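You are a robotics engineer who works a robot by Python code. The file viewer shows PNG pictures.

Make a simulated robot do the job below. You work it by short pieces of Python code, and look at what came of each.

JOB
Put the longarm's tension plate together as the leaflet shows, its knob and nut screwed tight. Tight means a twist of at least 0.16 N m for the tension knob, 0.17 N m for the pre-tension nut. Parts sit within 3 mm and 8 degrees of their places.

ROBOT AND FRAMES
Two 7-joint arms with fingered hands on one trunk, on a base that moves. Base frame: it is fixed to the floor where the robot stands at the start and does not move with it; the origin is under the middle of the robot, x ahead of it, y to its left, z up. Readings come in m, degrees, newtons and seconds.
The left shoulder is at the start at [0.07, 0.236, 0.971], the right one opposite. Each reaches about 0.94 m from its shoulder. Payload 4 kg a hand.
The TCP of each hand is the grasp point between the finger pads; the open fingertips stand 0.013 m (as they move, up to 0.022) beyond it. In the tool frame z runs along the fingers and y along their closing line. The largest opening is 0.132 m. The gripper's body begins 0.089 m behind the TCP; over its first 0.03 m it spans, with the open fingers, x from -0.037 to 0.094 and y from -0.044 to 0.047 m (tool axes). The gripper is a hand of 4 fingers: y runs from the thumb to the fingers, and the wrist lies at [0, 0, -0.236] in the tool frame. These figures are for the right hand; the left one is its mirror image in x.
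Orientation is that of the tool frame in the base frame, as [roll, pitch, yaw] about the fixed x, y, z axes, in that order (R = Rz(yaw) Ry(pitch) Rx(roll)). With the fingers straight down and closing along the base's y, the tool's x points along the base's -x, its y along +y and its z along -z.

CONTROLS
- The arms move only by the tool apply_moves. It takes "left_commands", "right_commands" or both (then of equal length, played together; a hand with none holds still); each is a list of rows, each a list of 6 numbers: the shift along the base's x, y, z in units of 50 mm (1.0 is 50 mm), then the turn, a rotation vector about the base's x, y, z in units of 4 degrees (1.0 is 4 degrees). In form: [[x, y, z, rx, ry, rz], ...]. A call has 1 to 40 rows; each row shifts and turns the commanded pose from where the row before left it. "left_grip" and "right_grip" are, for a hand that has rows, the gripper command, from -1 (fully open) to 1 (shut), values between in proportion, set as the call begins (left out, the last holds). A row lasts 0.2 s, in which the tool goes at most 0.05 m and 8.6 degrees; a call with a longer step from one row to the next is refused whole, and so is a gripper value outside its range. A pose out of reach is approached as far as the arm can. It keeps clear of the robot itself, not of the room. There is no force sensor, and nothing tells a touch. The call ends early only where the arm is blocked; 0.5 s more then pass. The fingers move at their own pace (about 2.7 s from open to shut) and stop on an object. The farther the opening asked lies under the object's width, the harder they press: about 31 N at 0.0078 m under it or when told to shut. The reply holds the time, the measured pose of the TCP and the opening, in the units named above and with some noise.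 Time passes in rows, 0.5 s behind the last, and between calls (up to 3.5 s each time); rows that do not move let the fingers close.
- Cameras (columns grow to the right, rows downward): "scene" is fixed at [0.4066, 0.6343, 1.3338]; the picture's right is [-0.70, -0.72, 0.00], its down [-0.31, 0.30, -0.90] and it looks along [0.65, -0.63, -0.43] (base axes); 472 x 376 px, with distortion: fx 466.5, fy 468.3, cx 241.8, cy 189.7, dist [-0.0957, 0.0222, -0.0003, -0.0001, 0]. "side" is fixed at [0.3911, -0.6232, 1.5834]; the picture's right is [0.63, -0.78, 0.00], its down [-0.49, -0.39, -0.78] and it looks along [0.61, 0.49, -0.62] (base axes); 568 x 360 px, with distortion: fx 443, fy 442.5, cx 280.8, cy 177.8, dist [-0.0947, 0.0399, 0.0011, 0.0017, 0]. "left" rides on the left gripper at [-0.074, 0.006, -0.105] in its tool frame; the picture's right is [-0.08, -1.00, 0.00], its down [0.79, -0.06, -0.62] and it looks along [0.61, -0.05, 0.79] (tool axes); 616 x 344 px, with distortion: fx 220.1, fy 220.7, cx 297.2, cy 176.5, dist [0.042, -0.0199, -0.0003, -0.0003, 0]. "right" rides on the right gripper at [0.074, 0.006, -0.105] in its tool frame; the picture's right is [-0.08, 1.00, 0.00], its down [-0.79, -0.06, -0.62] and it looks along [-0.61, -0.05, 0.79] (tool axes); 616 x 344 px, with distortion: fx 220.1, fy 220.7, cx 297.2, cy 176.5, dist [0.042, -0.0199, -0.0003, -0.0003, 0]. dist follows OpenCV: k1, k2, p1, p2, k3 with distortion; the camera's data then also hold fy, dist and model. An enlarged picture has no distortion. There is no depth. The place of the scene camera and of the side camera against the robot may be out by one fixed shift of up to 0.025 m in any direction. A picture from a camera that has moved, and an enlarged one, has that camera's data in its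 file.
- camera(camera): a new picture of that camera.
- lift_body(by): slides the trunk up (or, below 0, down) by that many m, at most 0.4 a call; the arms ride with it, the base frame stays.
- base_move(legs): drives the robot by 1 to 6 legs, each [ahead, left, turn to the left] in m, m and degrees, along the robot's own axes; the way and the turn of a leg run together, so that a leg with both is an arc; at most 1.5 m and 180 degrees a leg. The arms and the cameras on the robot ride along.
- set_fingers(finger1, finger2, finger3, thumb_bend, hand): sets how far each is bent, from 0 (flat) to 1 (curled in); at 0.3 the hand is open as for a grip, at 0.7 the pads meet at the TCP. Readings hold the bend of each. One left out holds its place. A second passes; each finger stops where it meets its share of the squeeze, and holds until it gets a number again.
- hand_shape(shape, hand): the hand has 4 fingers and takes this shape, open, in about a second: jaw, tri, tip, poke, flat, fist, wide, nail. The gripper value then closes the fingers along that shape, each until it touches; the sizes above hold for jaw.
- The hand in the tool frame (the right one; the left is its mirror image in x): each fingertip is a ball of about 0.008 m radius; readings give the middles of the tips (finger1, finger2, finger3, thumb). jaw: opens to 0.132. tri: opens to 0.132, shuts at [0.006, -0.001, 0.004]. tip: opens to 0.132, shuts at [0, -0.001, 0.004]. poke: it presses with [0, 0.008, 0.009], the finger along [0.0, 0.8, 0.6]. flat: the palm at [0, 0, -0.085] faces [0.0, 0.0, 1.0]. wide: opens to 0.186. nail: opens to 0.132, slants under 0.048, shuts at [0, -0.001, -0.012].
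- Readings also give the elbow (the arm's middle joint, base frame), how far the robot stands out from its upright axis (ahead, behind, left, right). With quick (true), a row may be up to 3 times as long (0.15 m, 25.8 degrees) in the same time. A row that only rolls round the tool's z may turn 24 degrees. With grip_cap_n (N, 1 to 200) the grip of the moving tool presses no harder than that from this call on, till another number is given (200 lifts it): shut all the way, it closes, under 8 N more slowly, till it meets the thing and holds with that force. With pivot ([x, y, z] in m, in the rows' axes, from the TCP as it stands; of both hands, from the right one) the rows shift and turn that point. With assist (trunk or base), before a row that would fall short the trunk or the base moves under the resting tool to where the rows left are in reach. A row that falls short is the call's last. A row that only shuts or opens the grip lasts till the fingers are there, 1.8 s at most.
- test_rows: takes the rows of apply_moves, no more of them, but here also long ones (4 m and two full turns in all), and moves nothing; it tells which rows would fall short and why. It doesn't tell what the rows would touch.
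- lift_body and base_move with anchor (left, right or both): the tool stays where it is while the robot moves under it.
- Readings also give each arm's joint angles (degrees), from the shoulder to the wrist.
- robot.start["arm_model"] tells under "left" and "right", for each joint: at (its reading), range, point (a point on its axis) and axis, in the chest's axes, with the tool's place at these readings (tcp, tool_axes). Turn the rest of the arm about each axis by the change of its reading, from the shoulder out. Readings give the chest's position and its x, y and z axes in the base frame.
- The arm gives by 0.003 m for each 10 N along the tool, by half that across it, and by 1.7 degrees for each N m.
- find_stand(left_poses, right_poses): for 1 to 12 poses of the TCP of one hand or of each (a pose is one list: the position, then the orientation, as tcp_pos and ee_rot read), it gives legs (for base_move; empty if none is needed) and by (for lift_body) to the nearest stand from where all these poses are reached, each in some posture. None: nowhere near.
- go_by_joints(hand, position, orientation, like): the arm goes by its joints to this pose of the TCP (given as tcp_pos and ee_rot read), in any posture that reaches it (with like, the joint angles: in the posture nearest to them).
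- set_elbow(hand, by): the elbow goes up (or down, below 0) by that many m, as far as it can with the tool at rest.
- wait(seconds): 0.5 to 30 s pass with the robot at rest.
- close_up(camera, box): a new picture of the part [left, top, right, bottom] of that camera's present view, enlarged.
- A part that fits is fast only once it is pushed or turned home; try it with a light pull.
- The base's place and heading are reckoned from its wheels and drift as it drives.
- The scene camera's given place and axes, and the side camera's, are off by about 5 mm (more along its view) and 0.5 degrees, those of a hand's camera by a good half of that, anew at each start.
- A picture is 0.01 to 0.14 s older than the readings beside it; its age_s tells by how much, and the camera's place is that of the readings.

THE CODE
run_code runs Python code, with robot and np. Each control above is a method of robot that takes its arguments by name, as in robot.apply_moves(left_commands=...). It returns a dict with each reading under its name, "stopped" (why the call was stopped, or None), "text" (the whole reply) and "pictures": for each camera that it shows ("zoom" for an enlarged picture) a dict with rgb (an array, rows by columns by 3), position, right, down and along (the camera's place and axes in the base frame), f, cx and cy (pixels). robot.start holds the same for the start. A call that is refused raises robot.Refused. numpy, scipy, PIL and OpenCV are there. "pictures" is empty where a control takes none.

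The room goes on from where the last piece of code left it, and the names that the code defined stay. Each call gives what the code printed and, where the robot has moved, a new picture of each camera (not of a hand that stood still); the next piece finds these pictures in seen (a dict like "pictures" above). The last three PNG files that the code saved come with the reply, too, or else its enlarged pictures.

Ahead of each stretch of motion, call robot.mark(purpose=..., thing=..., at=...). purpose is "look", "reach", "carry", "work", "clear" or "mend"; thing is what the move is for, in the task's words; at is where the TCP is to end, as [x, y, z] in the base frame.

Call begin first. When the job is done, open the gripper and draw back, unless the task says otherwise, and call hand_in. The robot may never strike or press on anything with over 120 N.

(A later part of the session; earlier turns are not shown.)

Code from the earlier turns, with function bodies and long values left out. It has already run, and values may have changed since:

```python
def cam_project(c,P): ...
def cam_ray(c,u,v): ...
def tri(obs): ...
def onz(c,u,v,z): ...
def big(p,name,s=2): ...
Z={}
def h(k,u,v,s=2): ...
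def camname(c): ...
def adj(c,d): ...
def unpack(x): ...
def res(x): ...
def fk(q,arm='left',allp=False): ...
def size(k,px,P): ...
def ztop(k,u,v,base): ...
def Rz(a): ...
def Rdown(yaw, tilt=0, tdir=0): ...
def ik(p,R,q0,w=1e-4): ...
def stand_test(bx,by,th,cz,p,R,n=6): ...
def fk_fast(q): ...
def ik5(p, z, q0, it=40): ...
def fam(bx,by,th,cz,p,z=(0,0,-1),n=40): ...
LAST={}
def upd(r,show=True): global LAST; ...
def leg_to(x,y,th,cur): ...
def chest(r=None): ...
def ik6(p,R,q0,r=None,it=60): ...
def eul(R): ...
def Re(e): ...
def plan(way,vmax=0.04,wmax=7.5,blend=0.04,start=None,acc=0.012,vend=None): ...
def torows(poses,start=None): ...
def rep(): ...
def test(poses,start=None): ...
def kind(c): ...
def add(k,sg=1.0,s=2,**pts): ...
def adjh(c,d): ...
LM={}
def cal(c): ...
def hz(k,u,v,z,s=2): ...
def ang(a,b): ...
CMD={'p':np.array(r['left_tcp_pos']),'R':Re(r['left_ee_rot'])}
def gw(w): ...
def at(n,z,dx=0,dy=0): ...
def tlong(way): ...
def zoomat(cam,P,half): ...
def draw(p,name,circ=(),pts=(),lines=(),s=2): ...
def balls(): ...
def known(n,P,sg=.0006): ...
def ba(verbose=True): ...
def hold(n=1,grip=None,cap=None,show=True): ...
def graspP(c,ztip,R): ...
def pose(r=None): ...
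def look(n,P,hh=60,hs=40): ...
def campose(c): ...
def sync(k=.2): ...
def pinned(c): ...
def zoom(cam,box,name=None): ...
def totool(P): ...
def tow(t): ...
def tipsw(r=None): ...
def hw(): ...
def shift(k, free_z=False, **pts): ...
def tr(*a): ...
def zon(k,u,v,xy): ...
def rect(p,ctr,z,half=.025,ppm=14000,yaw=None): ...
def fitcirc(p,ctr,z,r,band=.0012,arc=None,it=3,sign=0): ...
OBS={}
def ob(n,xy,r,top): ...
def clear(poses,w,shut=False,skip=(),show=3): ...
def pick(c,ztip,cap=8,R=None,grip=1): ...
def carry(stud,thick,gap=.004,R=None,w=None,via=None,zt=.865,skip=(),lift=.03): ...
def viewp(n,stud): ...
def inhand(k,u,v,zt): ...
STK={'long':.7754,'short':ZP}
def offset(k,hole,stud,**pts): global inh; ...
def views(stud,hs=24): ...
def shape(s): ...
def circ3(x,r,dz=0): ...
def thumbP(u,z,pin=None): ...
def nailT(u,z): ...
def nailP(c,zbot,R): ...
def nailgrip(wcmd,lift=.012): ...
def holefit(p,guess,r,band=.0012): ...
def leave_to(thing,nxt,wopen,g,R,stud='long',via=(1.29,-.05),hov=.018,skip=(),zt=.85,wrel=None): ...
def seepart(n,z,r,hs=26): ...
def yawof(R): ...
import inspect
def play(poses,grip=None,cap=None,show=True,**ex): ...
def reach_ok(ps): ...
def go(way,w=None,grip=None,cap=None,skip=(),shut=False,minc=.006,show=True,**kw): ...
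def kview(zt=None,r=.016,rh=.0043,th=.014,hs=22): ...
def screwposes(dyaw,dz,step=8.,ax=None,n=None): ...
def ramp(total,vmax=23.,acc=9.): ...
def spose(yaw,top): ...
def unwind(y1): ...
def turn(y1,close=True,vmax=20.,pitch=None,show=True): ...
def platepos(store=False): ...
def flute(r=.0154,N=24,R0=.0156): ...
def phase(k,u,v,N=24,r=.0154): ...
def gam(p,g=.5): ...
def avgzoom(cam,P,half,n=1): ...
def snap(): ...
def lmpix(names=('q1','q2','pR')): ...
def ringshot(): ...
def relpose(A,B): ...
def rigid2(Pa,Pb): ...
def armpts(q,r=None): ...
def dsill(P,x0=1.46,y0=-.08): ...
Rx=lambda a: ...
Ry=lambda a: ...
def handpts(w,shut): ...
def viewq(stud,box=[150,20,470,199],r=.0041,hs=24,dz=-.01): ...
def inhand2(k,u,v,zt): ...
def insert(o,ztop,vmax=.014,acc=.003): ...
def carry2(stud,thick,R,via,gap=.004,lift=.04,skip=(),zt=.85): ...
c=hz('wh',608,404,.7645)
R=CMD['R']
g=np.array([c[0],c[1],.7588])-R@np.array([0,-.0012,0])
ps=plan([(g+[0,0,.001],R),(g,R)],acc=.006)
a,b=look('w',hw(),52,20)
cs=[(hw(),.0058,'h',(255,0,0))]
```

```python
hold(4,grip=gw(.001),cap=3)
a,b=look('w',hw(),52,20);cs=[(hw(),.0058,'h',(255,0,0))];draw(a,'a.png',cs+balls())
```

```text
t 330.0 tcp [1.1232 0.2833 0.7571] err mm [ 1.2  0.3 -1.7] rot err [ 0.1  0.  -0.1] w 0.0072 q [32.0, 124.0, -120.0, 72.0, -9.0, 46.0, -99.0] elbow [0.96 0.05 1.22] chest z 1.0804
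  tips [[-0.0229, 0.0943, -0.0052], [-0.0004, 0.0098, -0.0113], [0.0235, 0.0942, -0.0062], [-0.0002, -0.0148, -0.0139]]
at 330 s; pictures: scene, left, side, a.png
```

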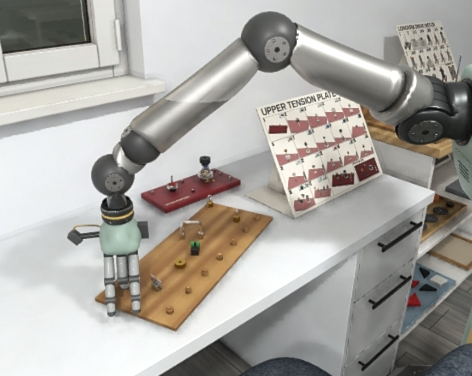

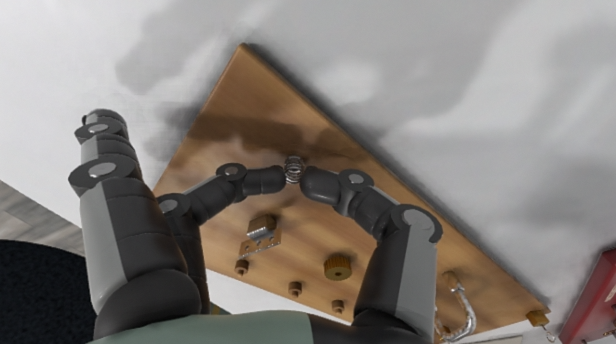

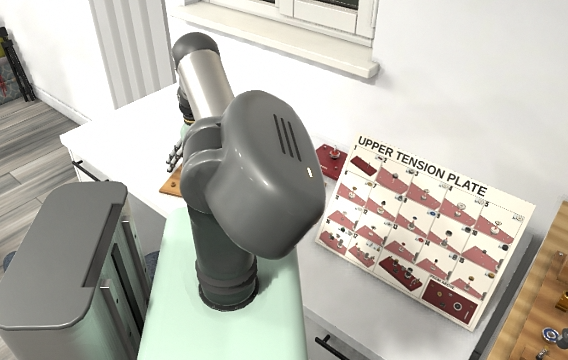

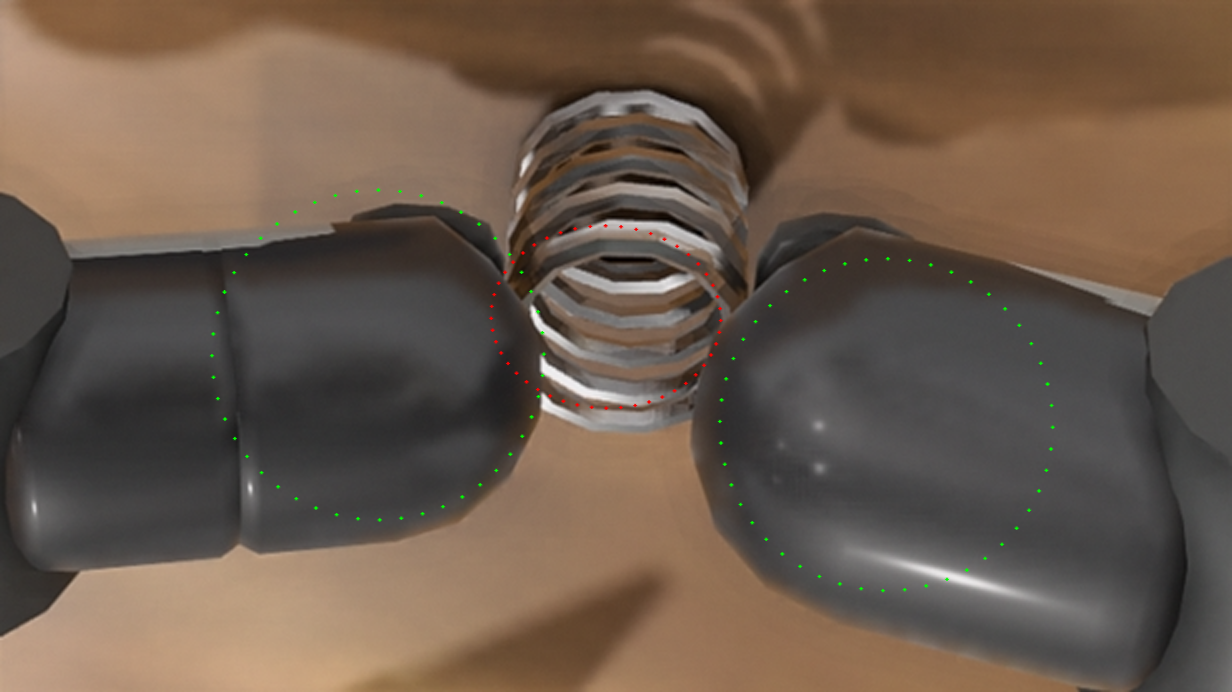

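```python
robot.mark(purpose='carry',thing='small spring',at=[1.4014,-.0337,.792])
play(plan([(CMD['p']+[0,0,.012],CMD['R'])],acc=.003,vmax=.006))
a,b=look('w',hw(),52,20);cs=[(hw(),.0058,'h',(255,0,0)),(hw()-[0,0,.0128],.0058,'h',(0,255,0))];draw(a,'a.png',cs)
```

```text
t 331.4 tcp [1.1219 0.2833 0.7696] err mm [-0.1  0.3 -1.2] rot err [ 0.1  0.  -0.1] w 0.0067 q [31.0, 126.0, -119.0, 73.0, -9.0, 47.0, -99.0] elbow [0.96 0.05 1.23] chest z 1.0804
  tips [[-0.0229, 0.0943, -0.0052], [-0.0004, 0.0098, -0.0113], [0.0228, 0.0916, -0.0031], [-0.0002, -0.0148, -0.0139]]
at 331 s; pictures: scene, left, side, a.png
```

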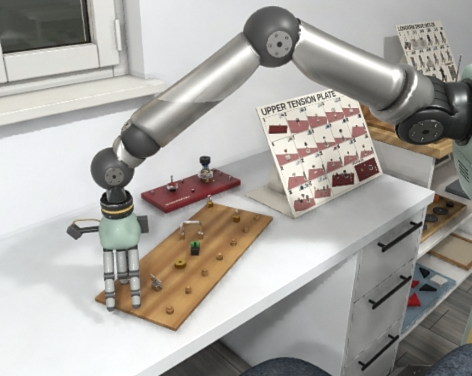

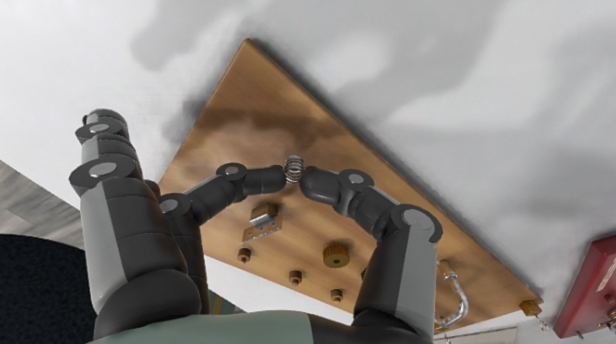

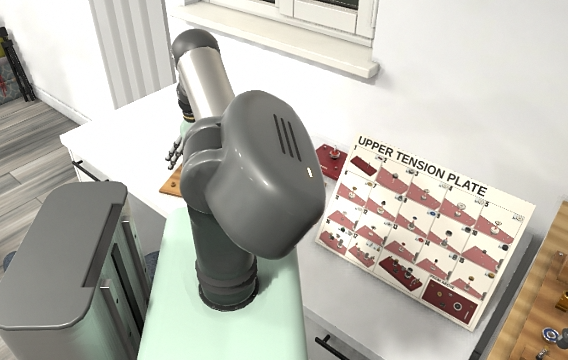

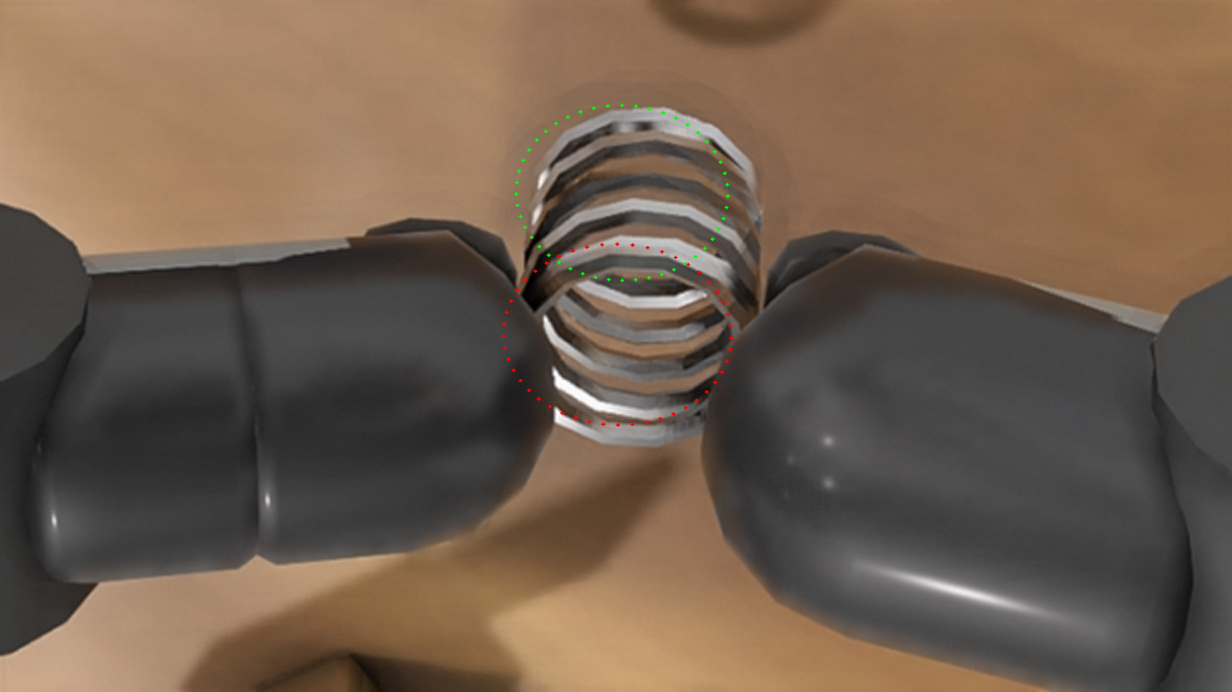

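```python
del OBS['spring']
inh=inhand2('wh',641,342,-.0058);print(inh)
carry2('short',.0135,Rdown(114),(1.27,.12),gap=.003,lift=.045,zt=.855)
viewq('short',r=.0058)
Z['y']=zoomat('left',hw(),52);draw(gam(Z['y'],.7),'c.png',[(LM['short'],.0025,'h',(255,255,0)),(hw(),.0058,'h',(255,0,0)),(hw()-[0,0,.0128],.0058,'h',(0,255,0))])
```

```text
[ 0.0010061  -0.00244451 -0.0058    ]
rows 15 clear [('sill', 23.2, 'body'), ('guide3', 35.3, 'idle'), ('guide2', 35.5, 'idle')]
t 334.8 tcp [ 1.3986 -0.0335  0.8197] err mm [-0.2  0.3  0.8] rot err [ 0.1  0.3 -0.1] w 0.0056 q [-24.0, 119.0, -31.0, 61.0, -47.0, 49.0, -28.0] elbow [ 1.1  -0.09  1.21] chest z 1.0805
  tips [[-0.0229, 0.0943, -0.0052], [0.0001, 0.0089, -0.0109], [0.0227, 0.0905, -0.0032], [-0.0001, -0.0152, -0.012]]
at 335 s; pictures: scene, left, side, a.png, b.png, c.png
```

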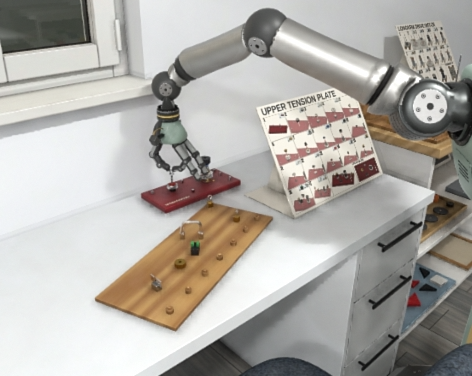

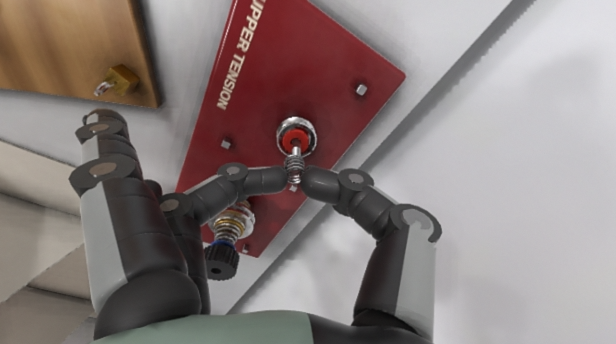

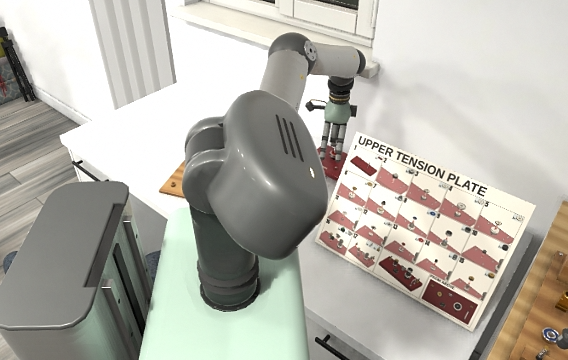

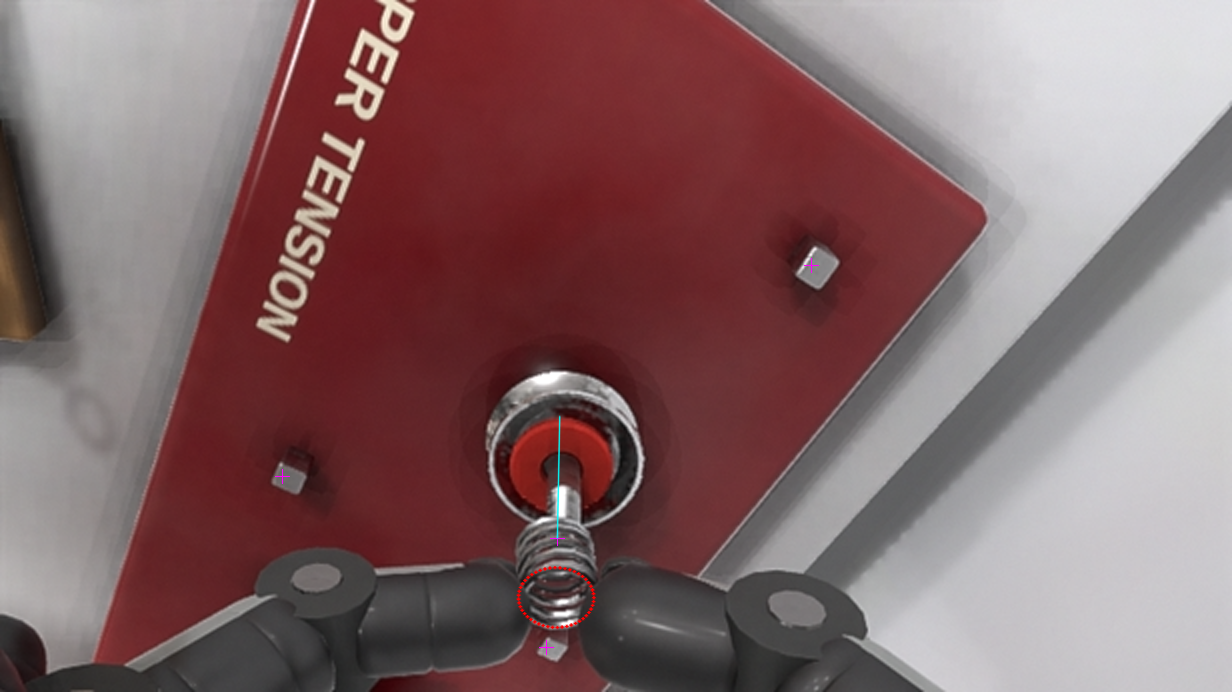

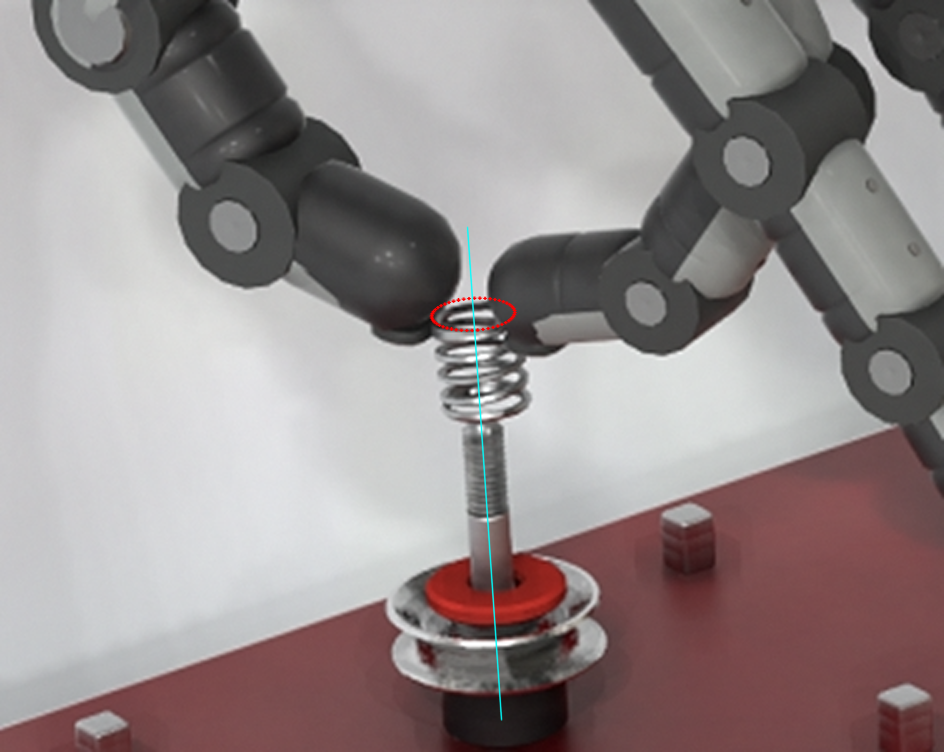

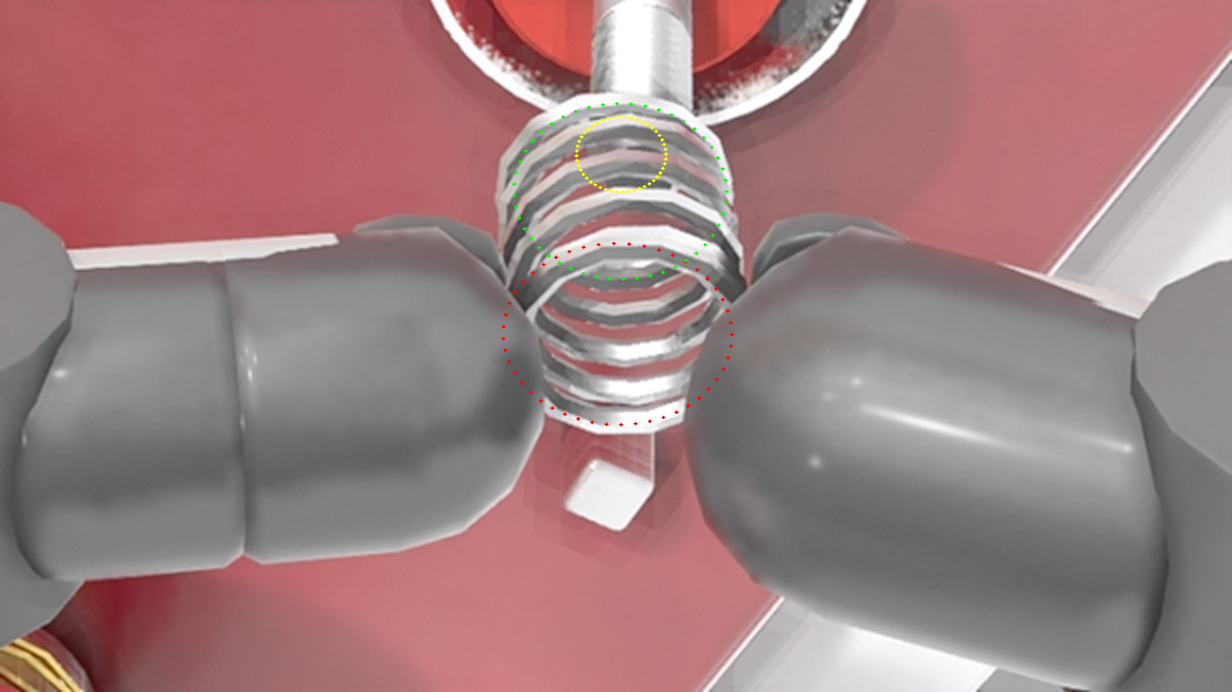

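```python
insert(np.array([-.0008,-.0003]),.7985,vmax=.009);views('short')
_s=LAST['left_shape'];LAST['left_shape']='jaw'
for yaw in range(100,330,15):
    R=Rdown(yaw);g=graspP(LM['nut'],.760,R)
    print(yaw,clear([(g,R)],.042,False,('nut',),2),clear([(g,R)],.015,True,('nut',),2))
LAST['left_shape']=_s
Z['d']=zoomat('scene',at('nut',.758),16);draw(Z['d'],'c.png',[(at('nut',.7505),.0125,'h',(255,0,0)),(at('nut',.7637),.0125,'h',(0,255,0))])
```

```text
t 336.4 tcp [ 1.4003 -0.0335  0.7924] err mm [ 0.8 -0.1 -0.3] rot err [ 0.1  0.1 -0.1] w 0.0056 q [-27.0, 117.0, -29.0, 60.0, -45.0, 47.0, -27.0] elbow [ 1.1  -0.08  1.19] chest z 1.0806
  tips [[-0.0229, 0.0943, -0.0052], [0.0001, 0.0089, -0.0109], [0.0227, 0.0905, -0.0032], [-0.0005, -0.0137, -0.0123]]
100 [('ped_brass', 5.9, 'f'), ('ped_dome', 26.5, 'f')] [('ped_brass', 13.6, 'f'), ('sensor', 23.2, 'f')]
115 [('ped_brass', 5.1, 'f'), ('sensor', 22.2, 'f')] [('ped_brass', 13.1, 'f'), ('sensor', 17.1, 'f')]
130 [('ped_brass', 2.1, 'f'), ('sensor', 13.0, 'f')] [('ped_brass', 9.5, 'f'), ('sensor', 11.0, 'f')]
145 [('ped_brass', 1.4, 'f'), ('sensor', 2.8, 'f')] [('sensor', 2.3, 'f'), ('ped_brass', 6.7, 'f')]
160 [('sensor', -8.2, 'f'), ('ped_brass', 8.0, 'f')] [('sensor', -3.2, 'f'), ('ped_brass', 10.0, 'f')]
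175 [('sensor', -11.0, 'f'), ('ped_brass', 17.3, 'f')] [('sensor', -3.3, 'f'), ('ped_brass', 16.2, 'f')]
190 [('sensor', -4.4, 'f'), ('guide3', 18.5, 'th')] [('sensor', 2.2, 'f'), ('ped_brass', 22.1, 'f')]
205 [('sensor', -5.8, 'f'), ('guide3', 20.3, 'th')] [('sensor', 1.4, 'f'), ('guide3', 25.3, 'th')]
220 [('sensor', -10.2, 'f'), ('guide2', 26.2, 'th')] [('sensor', -2.1, 'f'), ('guide2', 30.5, 'th')]
235 [('sensor', -10.6, 'f'), ('ped_brass', 32.2, 'th')] [('sensor', -3.9, 'f'), ('ped_brass', 33.9, 'th')]
250 [('sensor', -1.0, 'f'), ('ped_brass', 23.9, 'th')] [('sensor', 0.1, 'f'), ('ped_brass', 28.3, 'th')]
265 [('sensor', 10.1, 'f'), ('ped_brass', 16.7, 'th')] [('sensor', 8.3, 'f'), ('ped_brass', 22.9, 'th')]
280 [('ped_brass', 12.1, 'th'), ('sensor', 19.2, 'f')] [('sensor', 15.5, 'f'), ('ped_brass', 19.6, 'th')]
295 [('ped_brass', 11.5, 'th'), ('sensor', 28.8, 'f')] [('ped_brass', 19.2, 'th'), ('sensor', 21.1, 'f')]
310 [('ped_brass', 15.3, 'th'), ('guide4', 30.1, 'f')] [('ped_brass', 21.8, 'th'), ('sensor', 28.0, 'f')]
325 [('guide4', 19.7, 'f'), ('guide3', 21.0, 'f')] [('guide3', 23.8, 'f'), ('guide4', 24.0, 'f')]
at 336 s; pictures: scene, left, side, a.png, b.png, c.png
```

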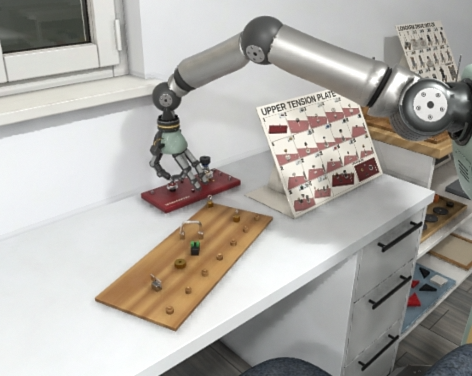

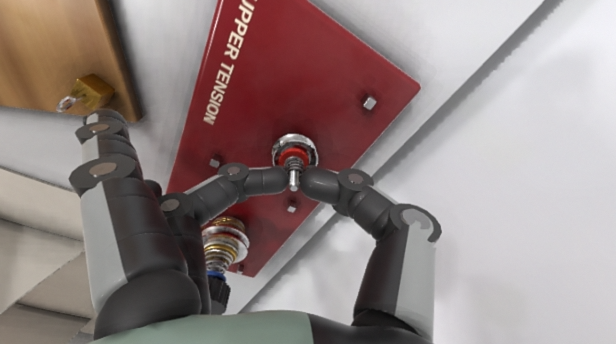

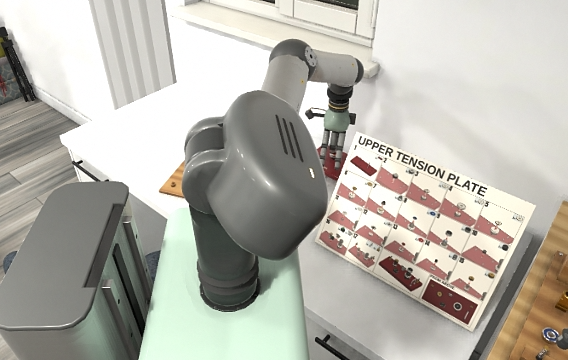

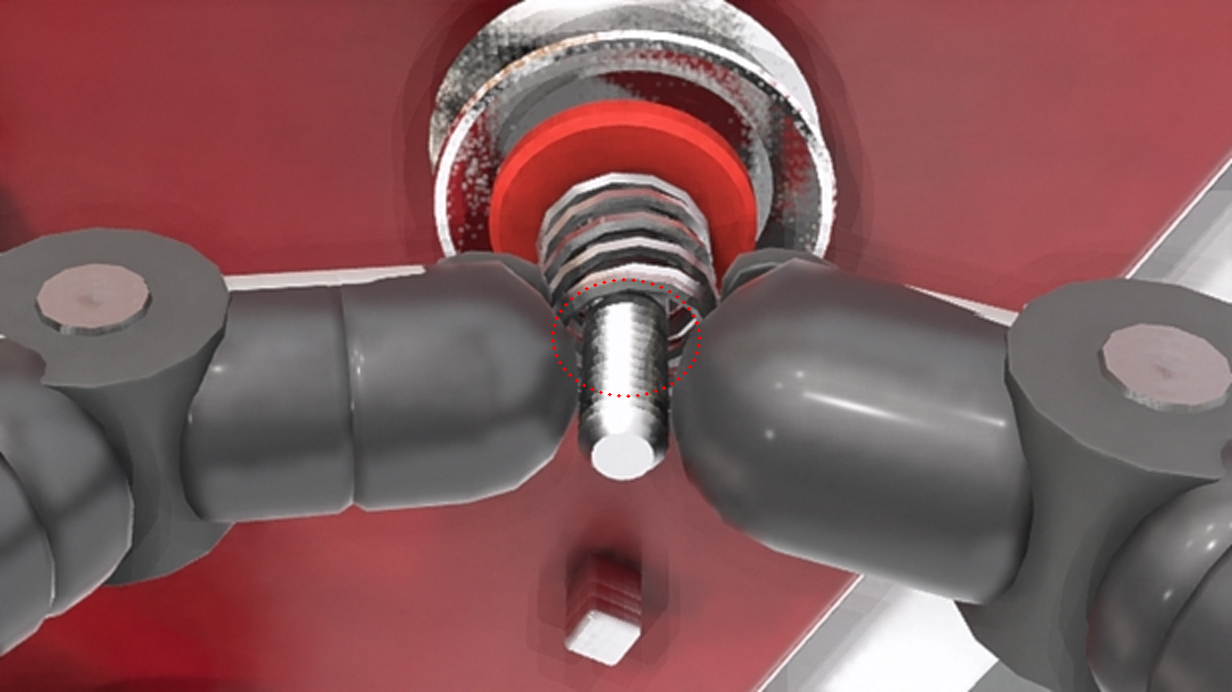

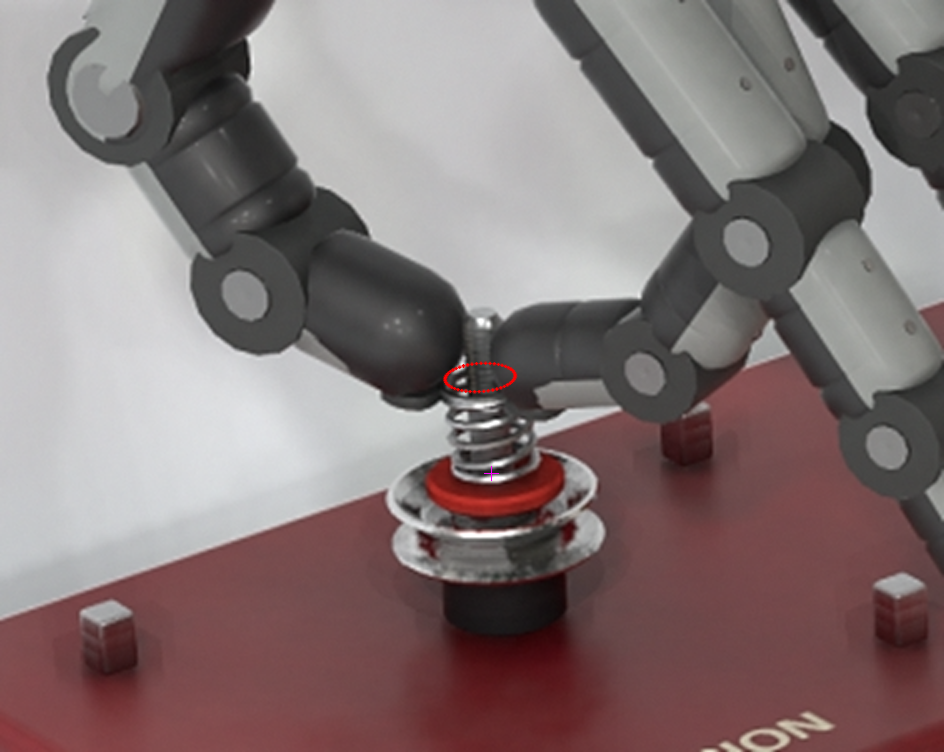

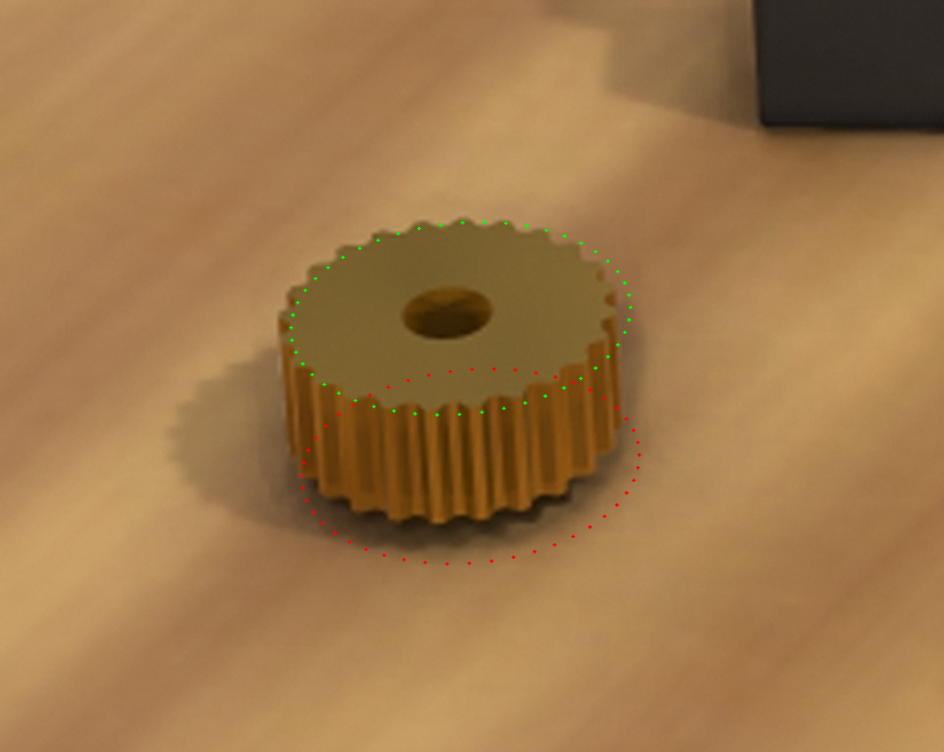

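```python
Z['a']=zoom('scene',[100,40,190,112]);Z['b']=zoom('side',[320,20,420,84])
ls=[([1.515,-.04,1.05],[1.515,-.04,1.3]),([1.515,-.2,1.05],[1.515,.1,1.05])]
draw(Z['a'],'a.png',lines=ls);draw(Z['b'],'b.png',lines=ls)
print(LM['top'])
```

```text
[ 1.38695625 -0.14306052  0.79137303]
at 336 s; pictures: a.png, b.png
```

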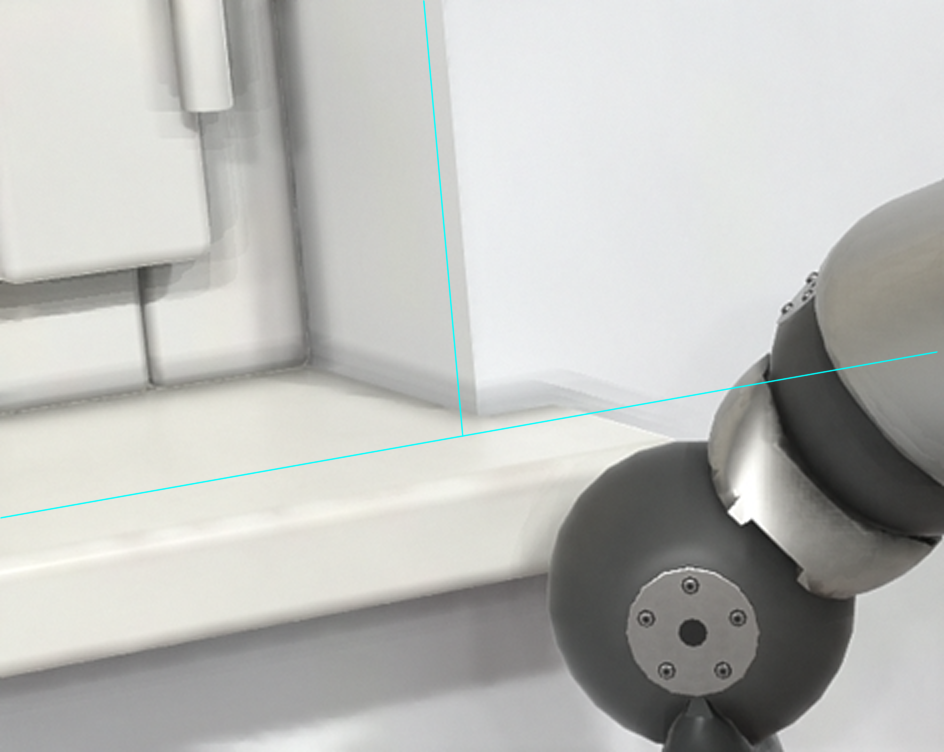

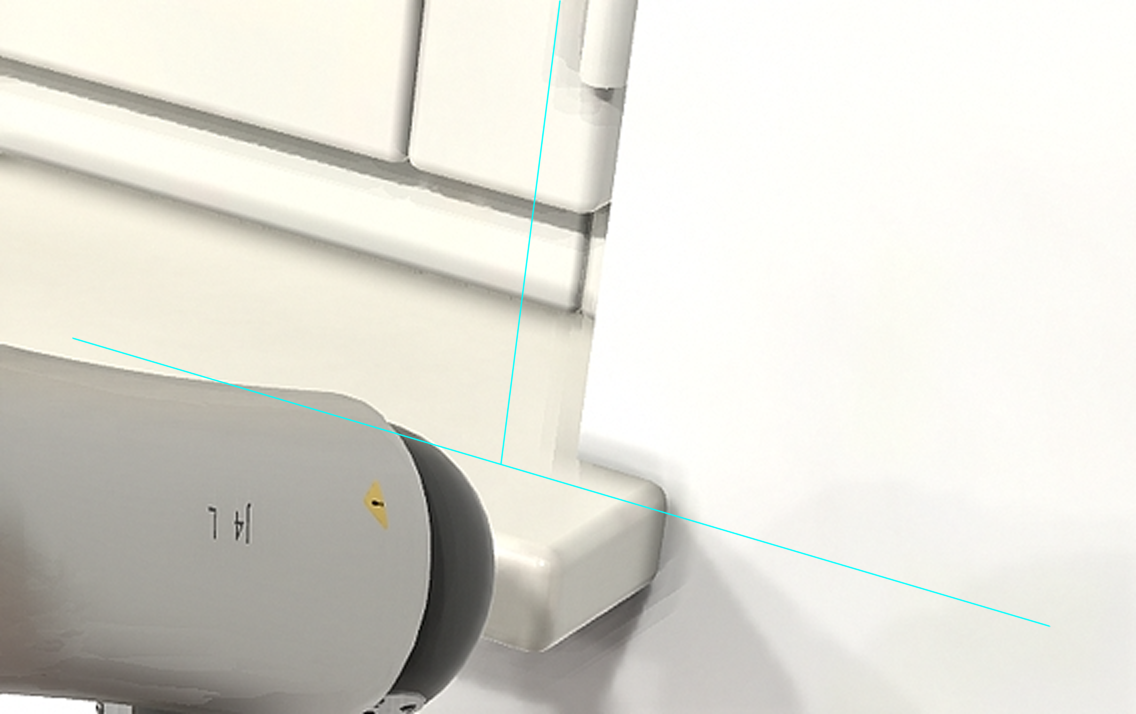

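```python
P=tr(('a',478,416),('b',578,459));P2=tr(('a',553,406),('b',663,487))
print(hz('b',548,548,P[2]),hz('a',300,483,P[2]),hz('a',0,545,P[2]))
```

```text
[ 1.5304 -0.055   1.0504] [0.05 0.05]
[ 1.5322 -0.0803  1.049 ] [0.25 0.25]
[ 1.47492238 -0.07727274  1.05043734] [1.49462539 0.0217875  1.05043734] [1.48723441 0.10965988 1.05043734]
at 336 s; pictures: none, as the robot has not moved
```

```python
src=inspect.getsource(clear).replace('1.515','1.528').replace('1.462','1.473').replace('-.085-W','-.083-W');exec(src)
STK['short']=.7972;ob('Sstack2',LM['short'][:2],.007,.7975)
robot.mark(purpose='clear',thing='small spring',at=(CMD['p']+[0,0,.05]).tolist())
shape('jaw');p0=CMD['p'].copy()
LM['nut']=np.array([1.1015,.1648,.7637])
R=Rdown(288);g=graspP(LM['nut'],.7598,R)
robot.mark(purpose='reach',thing='pre-tension nut',at=g.tolist())
way=[(p0+[0,0,.05],Rdown(116)),(np.array([1.27,.05,.87]),Rdown(198)),(g+[0.006,-.004,.075],Rdown(278)),(g+[0,0,.022],R)]
print(clear(plan(way,wmax=8.4)[:8],.12,False,('nut','short','Sstack2')))
go(way,w=.045,grip=gw(.040),cap=12,skip=('nut','short','Sstack2'),blend=.035,wmax=8.4);sync(.3)
c,r=seepart('nut',.7637,.0122,hs=22)
Z['d']=zoomat('scene',at('short',.785),16);draw(Z['d'],'c.png')
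```

```text
[('pF', 19.1, 'f'), ('sill', 33.3, 'body'), ('pL', 38.2, 'th')]
rows 25 clear [('Sstack', 10.3, 'th'), ('ped_brass', 21.2, 'th'), ('sensor', 25.9, 'f')]
t 342.8 tcp [1.1041 0.1654 0.7851] err mm [ 1.6  0.3 -0.7] rot err [-0.   0.   0.1] w 0.0404 q [63.0, 141.0, -94.0, 95.0, -66.0, 18.0, 114.0] elbow [0.83 0.1  1.19] chest z 1.0815
  tips [[-0.0237, 0.0275, 0.0051], [0.0002, 0.0283, 0.0052], [0.023, 0.0279, 0.0055], [-0.0003, -0.0298, 0.0026]]
nut [1.1012 0.164  0.7637] dia 24.49 0.26666666666666666 off [-0.3 -0.8  0. ]
at 343 s; pictures: scene, left, side, a.png, b.png, c.png
```

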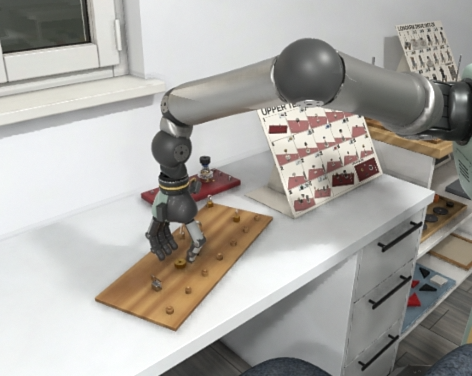

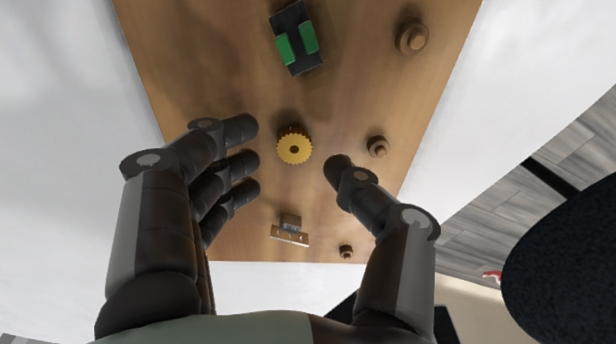

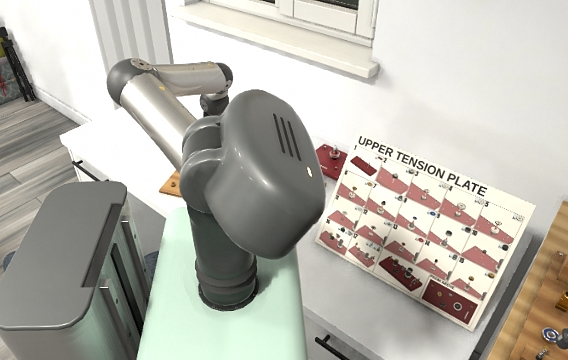

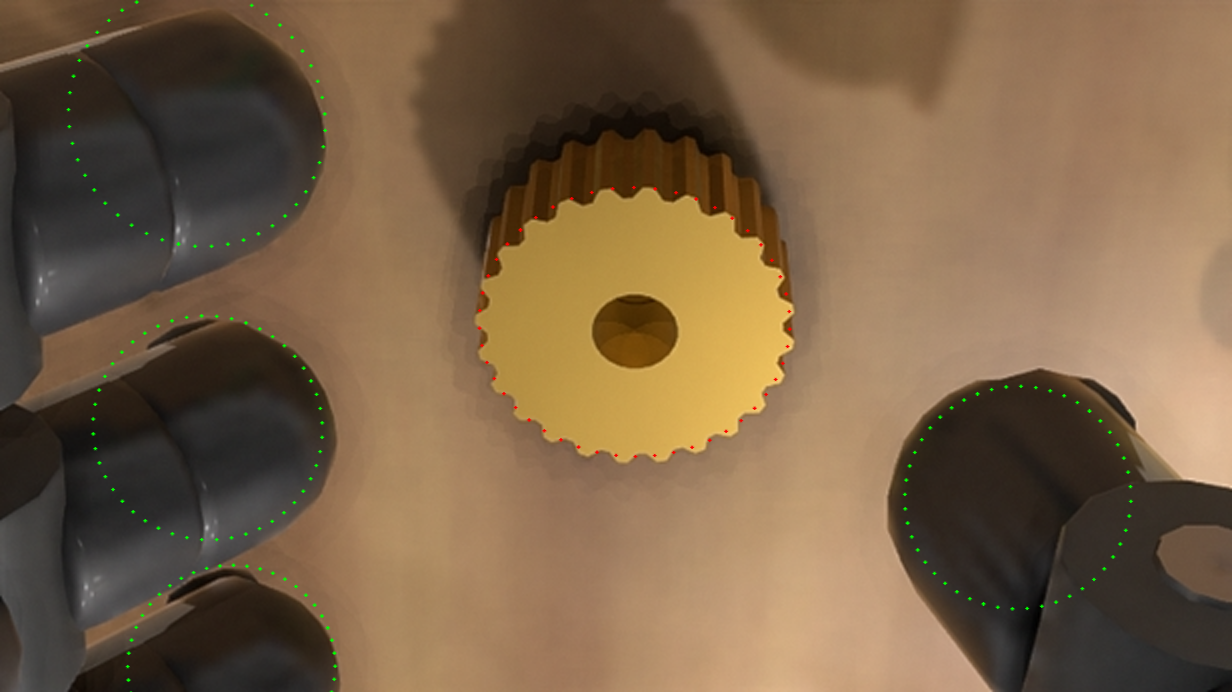

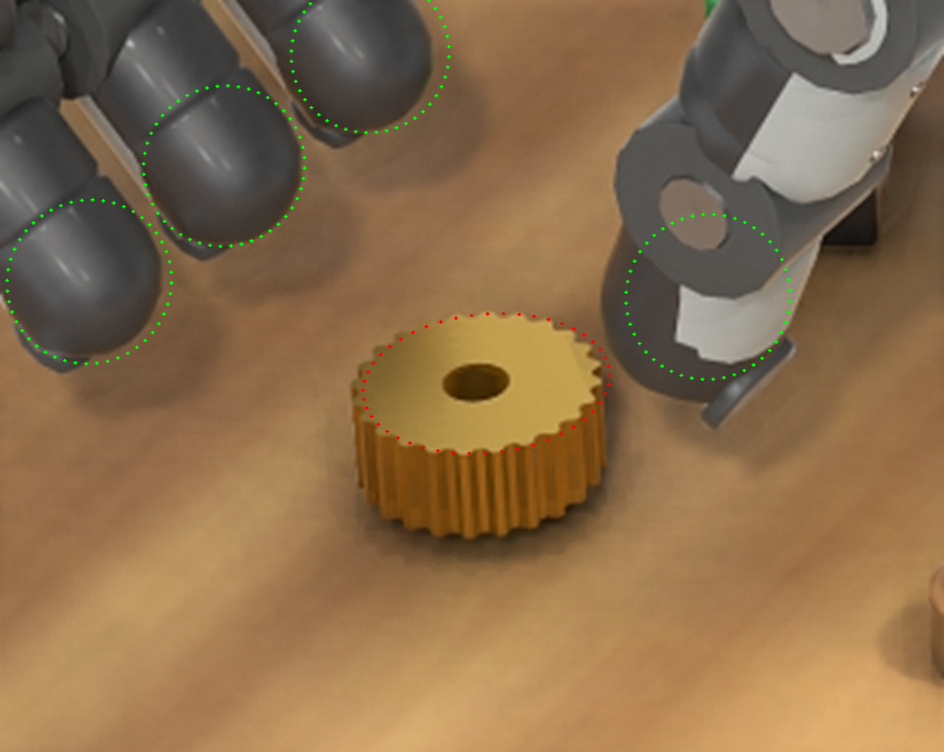

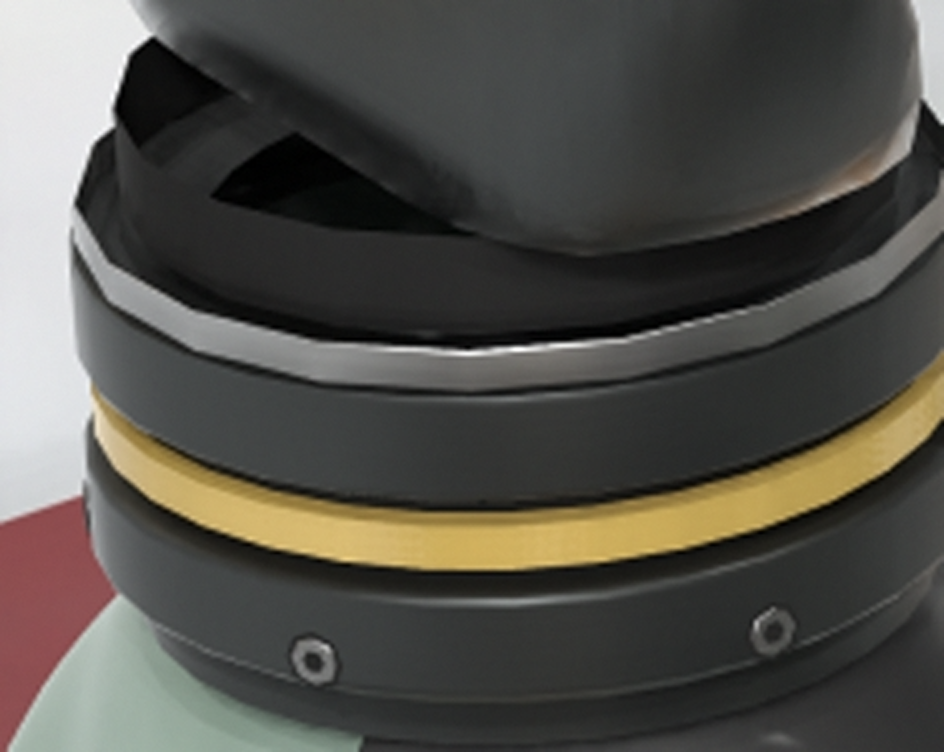

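```python
c=hz('wh',635,331,.764);print(c);LM['nut']=c;R=CMD['R'];g=np.array([c[0],c[1],.7644])-R@np.array([.0004,0,0])
ps=plan([(g+[0,0,.008],R),(g,R)],acc=.007);print(clear(ps,.04,False,('nut',)));assert reach_ok(ps);play(ps)
inh=np.array([.0004,0,.0003]);a=zoomat('left',hw(),60);draw(a,'c.png',[(hw(),.0033,'h',(255,0,0))]+balls())
hold(4,grip=gw(.017),cap=10)
robot.mark(purpose='carry',thing='pre-tension nut',at=[1.4014,-.0337,.815])
play(plan([(CMD['p']+[0,0,.012],R)],acc=.004,vmax=.007))
a,b=look('w',hw(),60,22);cs=[(hw(),.0033,'h',(255,0,0)),(hw()-[0,0,.010],.0125,'h',(0,255,0))];draw(a,'a.png',cs);draw(b,'b.png',cs)
```

```text
[1.10111251 0.16408633 0.764     ]
[('ped_brass', 11.4, 'th'), ('sensor', 22.6, 'f'), ('guide4', 45.8, 'f')]
t 343.6 tcp [1.1003 0.164  0.7653] err mm [-0.9  0.3  0.9] rot err [-0.  0. -0.] w 0.0404 q [65.0, 141.0, -97.0, 96.0, -65.0, 17.0, 114.0] elbow [0.84 0.1  1.18] chest z 1.0815
  tips [[-0.0237, 0.0275, 0.0051], [0.0002, 0.0283, 0.0052], [0.023, 0.0279, 0.0055], [-0.0003, -0.0298, 0.0026]]
t 346.3 tcp [1.1027 0.164  0.7655] err mm [1.5 0.3 1.1] rot err [ 0.  -0.1 -0. ] w 0.018 q [65.0, 140.0, -97.0, 95.0, -65.0, 17.0, 114.0] elbow [0.84 0.1  1.18] chest z 1.0815
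  tips [[-0.0232, 0.0115, 0.0039], [-0.0001, 0.0205, 0.0059], [0.0227, 0.0128, 0.0039], [0.0, -0.0168, 0.0029]]
t 347.4 tcp [1.101  0.1626 0.7757] err mm [-0.2 -1.1 -0.7] rot err [ 0.  -0.1 -0. ] w 0.0189 q [64.0, 141.0, -95.0, 96.0, -66.0, 18.0, 114.0] elbow [0.84 0.1  1.19] chest z 1.0815
  tips [[-0.0226, 0.0143, 0.0031], [-0.0005, 0.0203, 0.0058], [0.0228, 0.0148, 0.0035], [0.0, -0.0188, 0.003]]
at 347 s; pictures: scene, left, side, c.png, a.png, b.png
```

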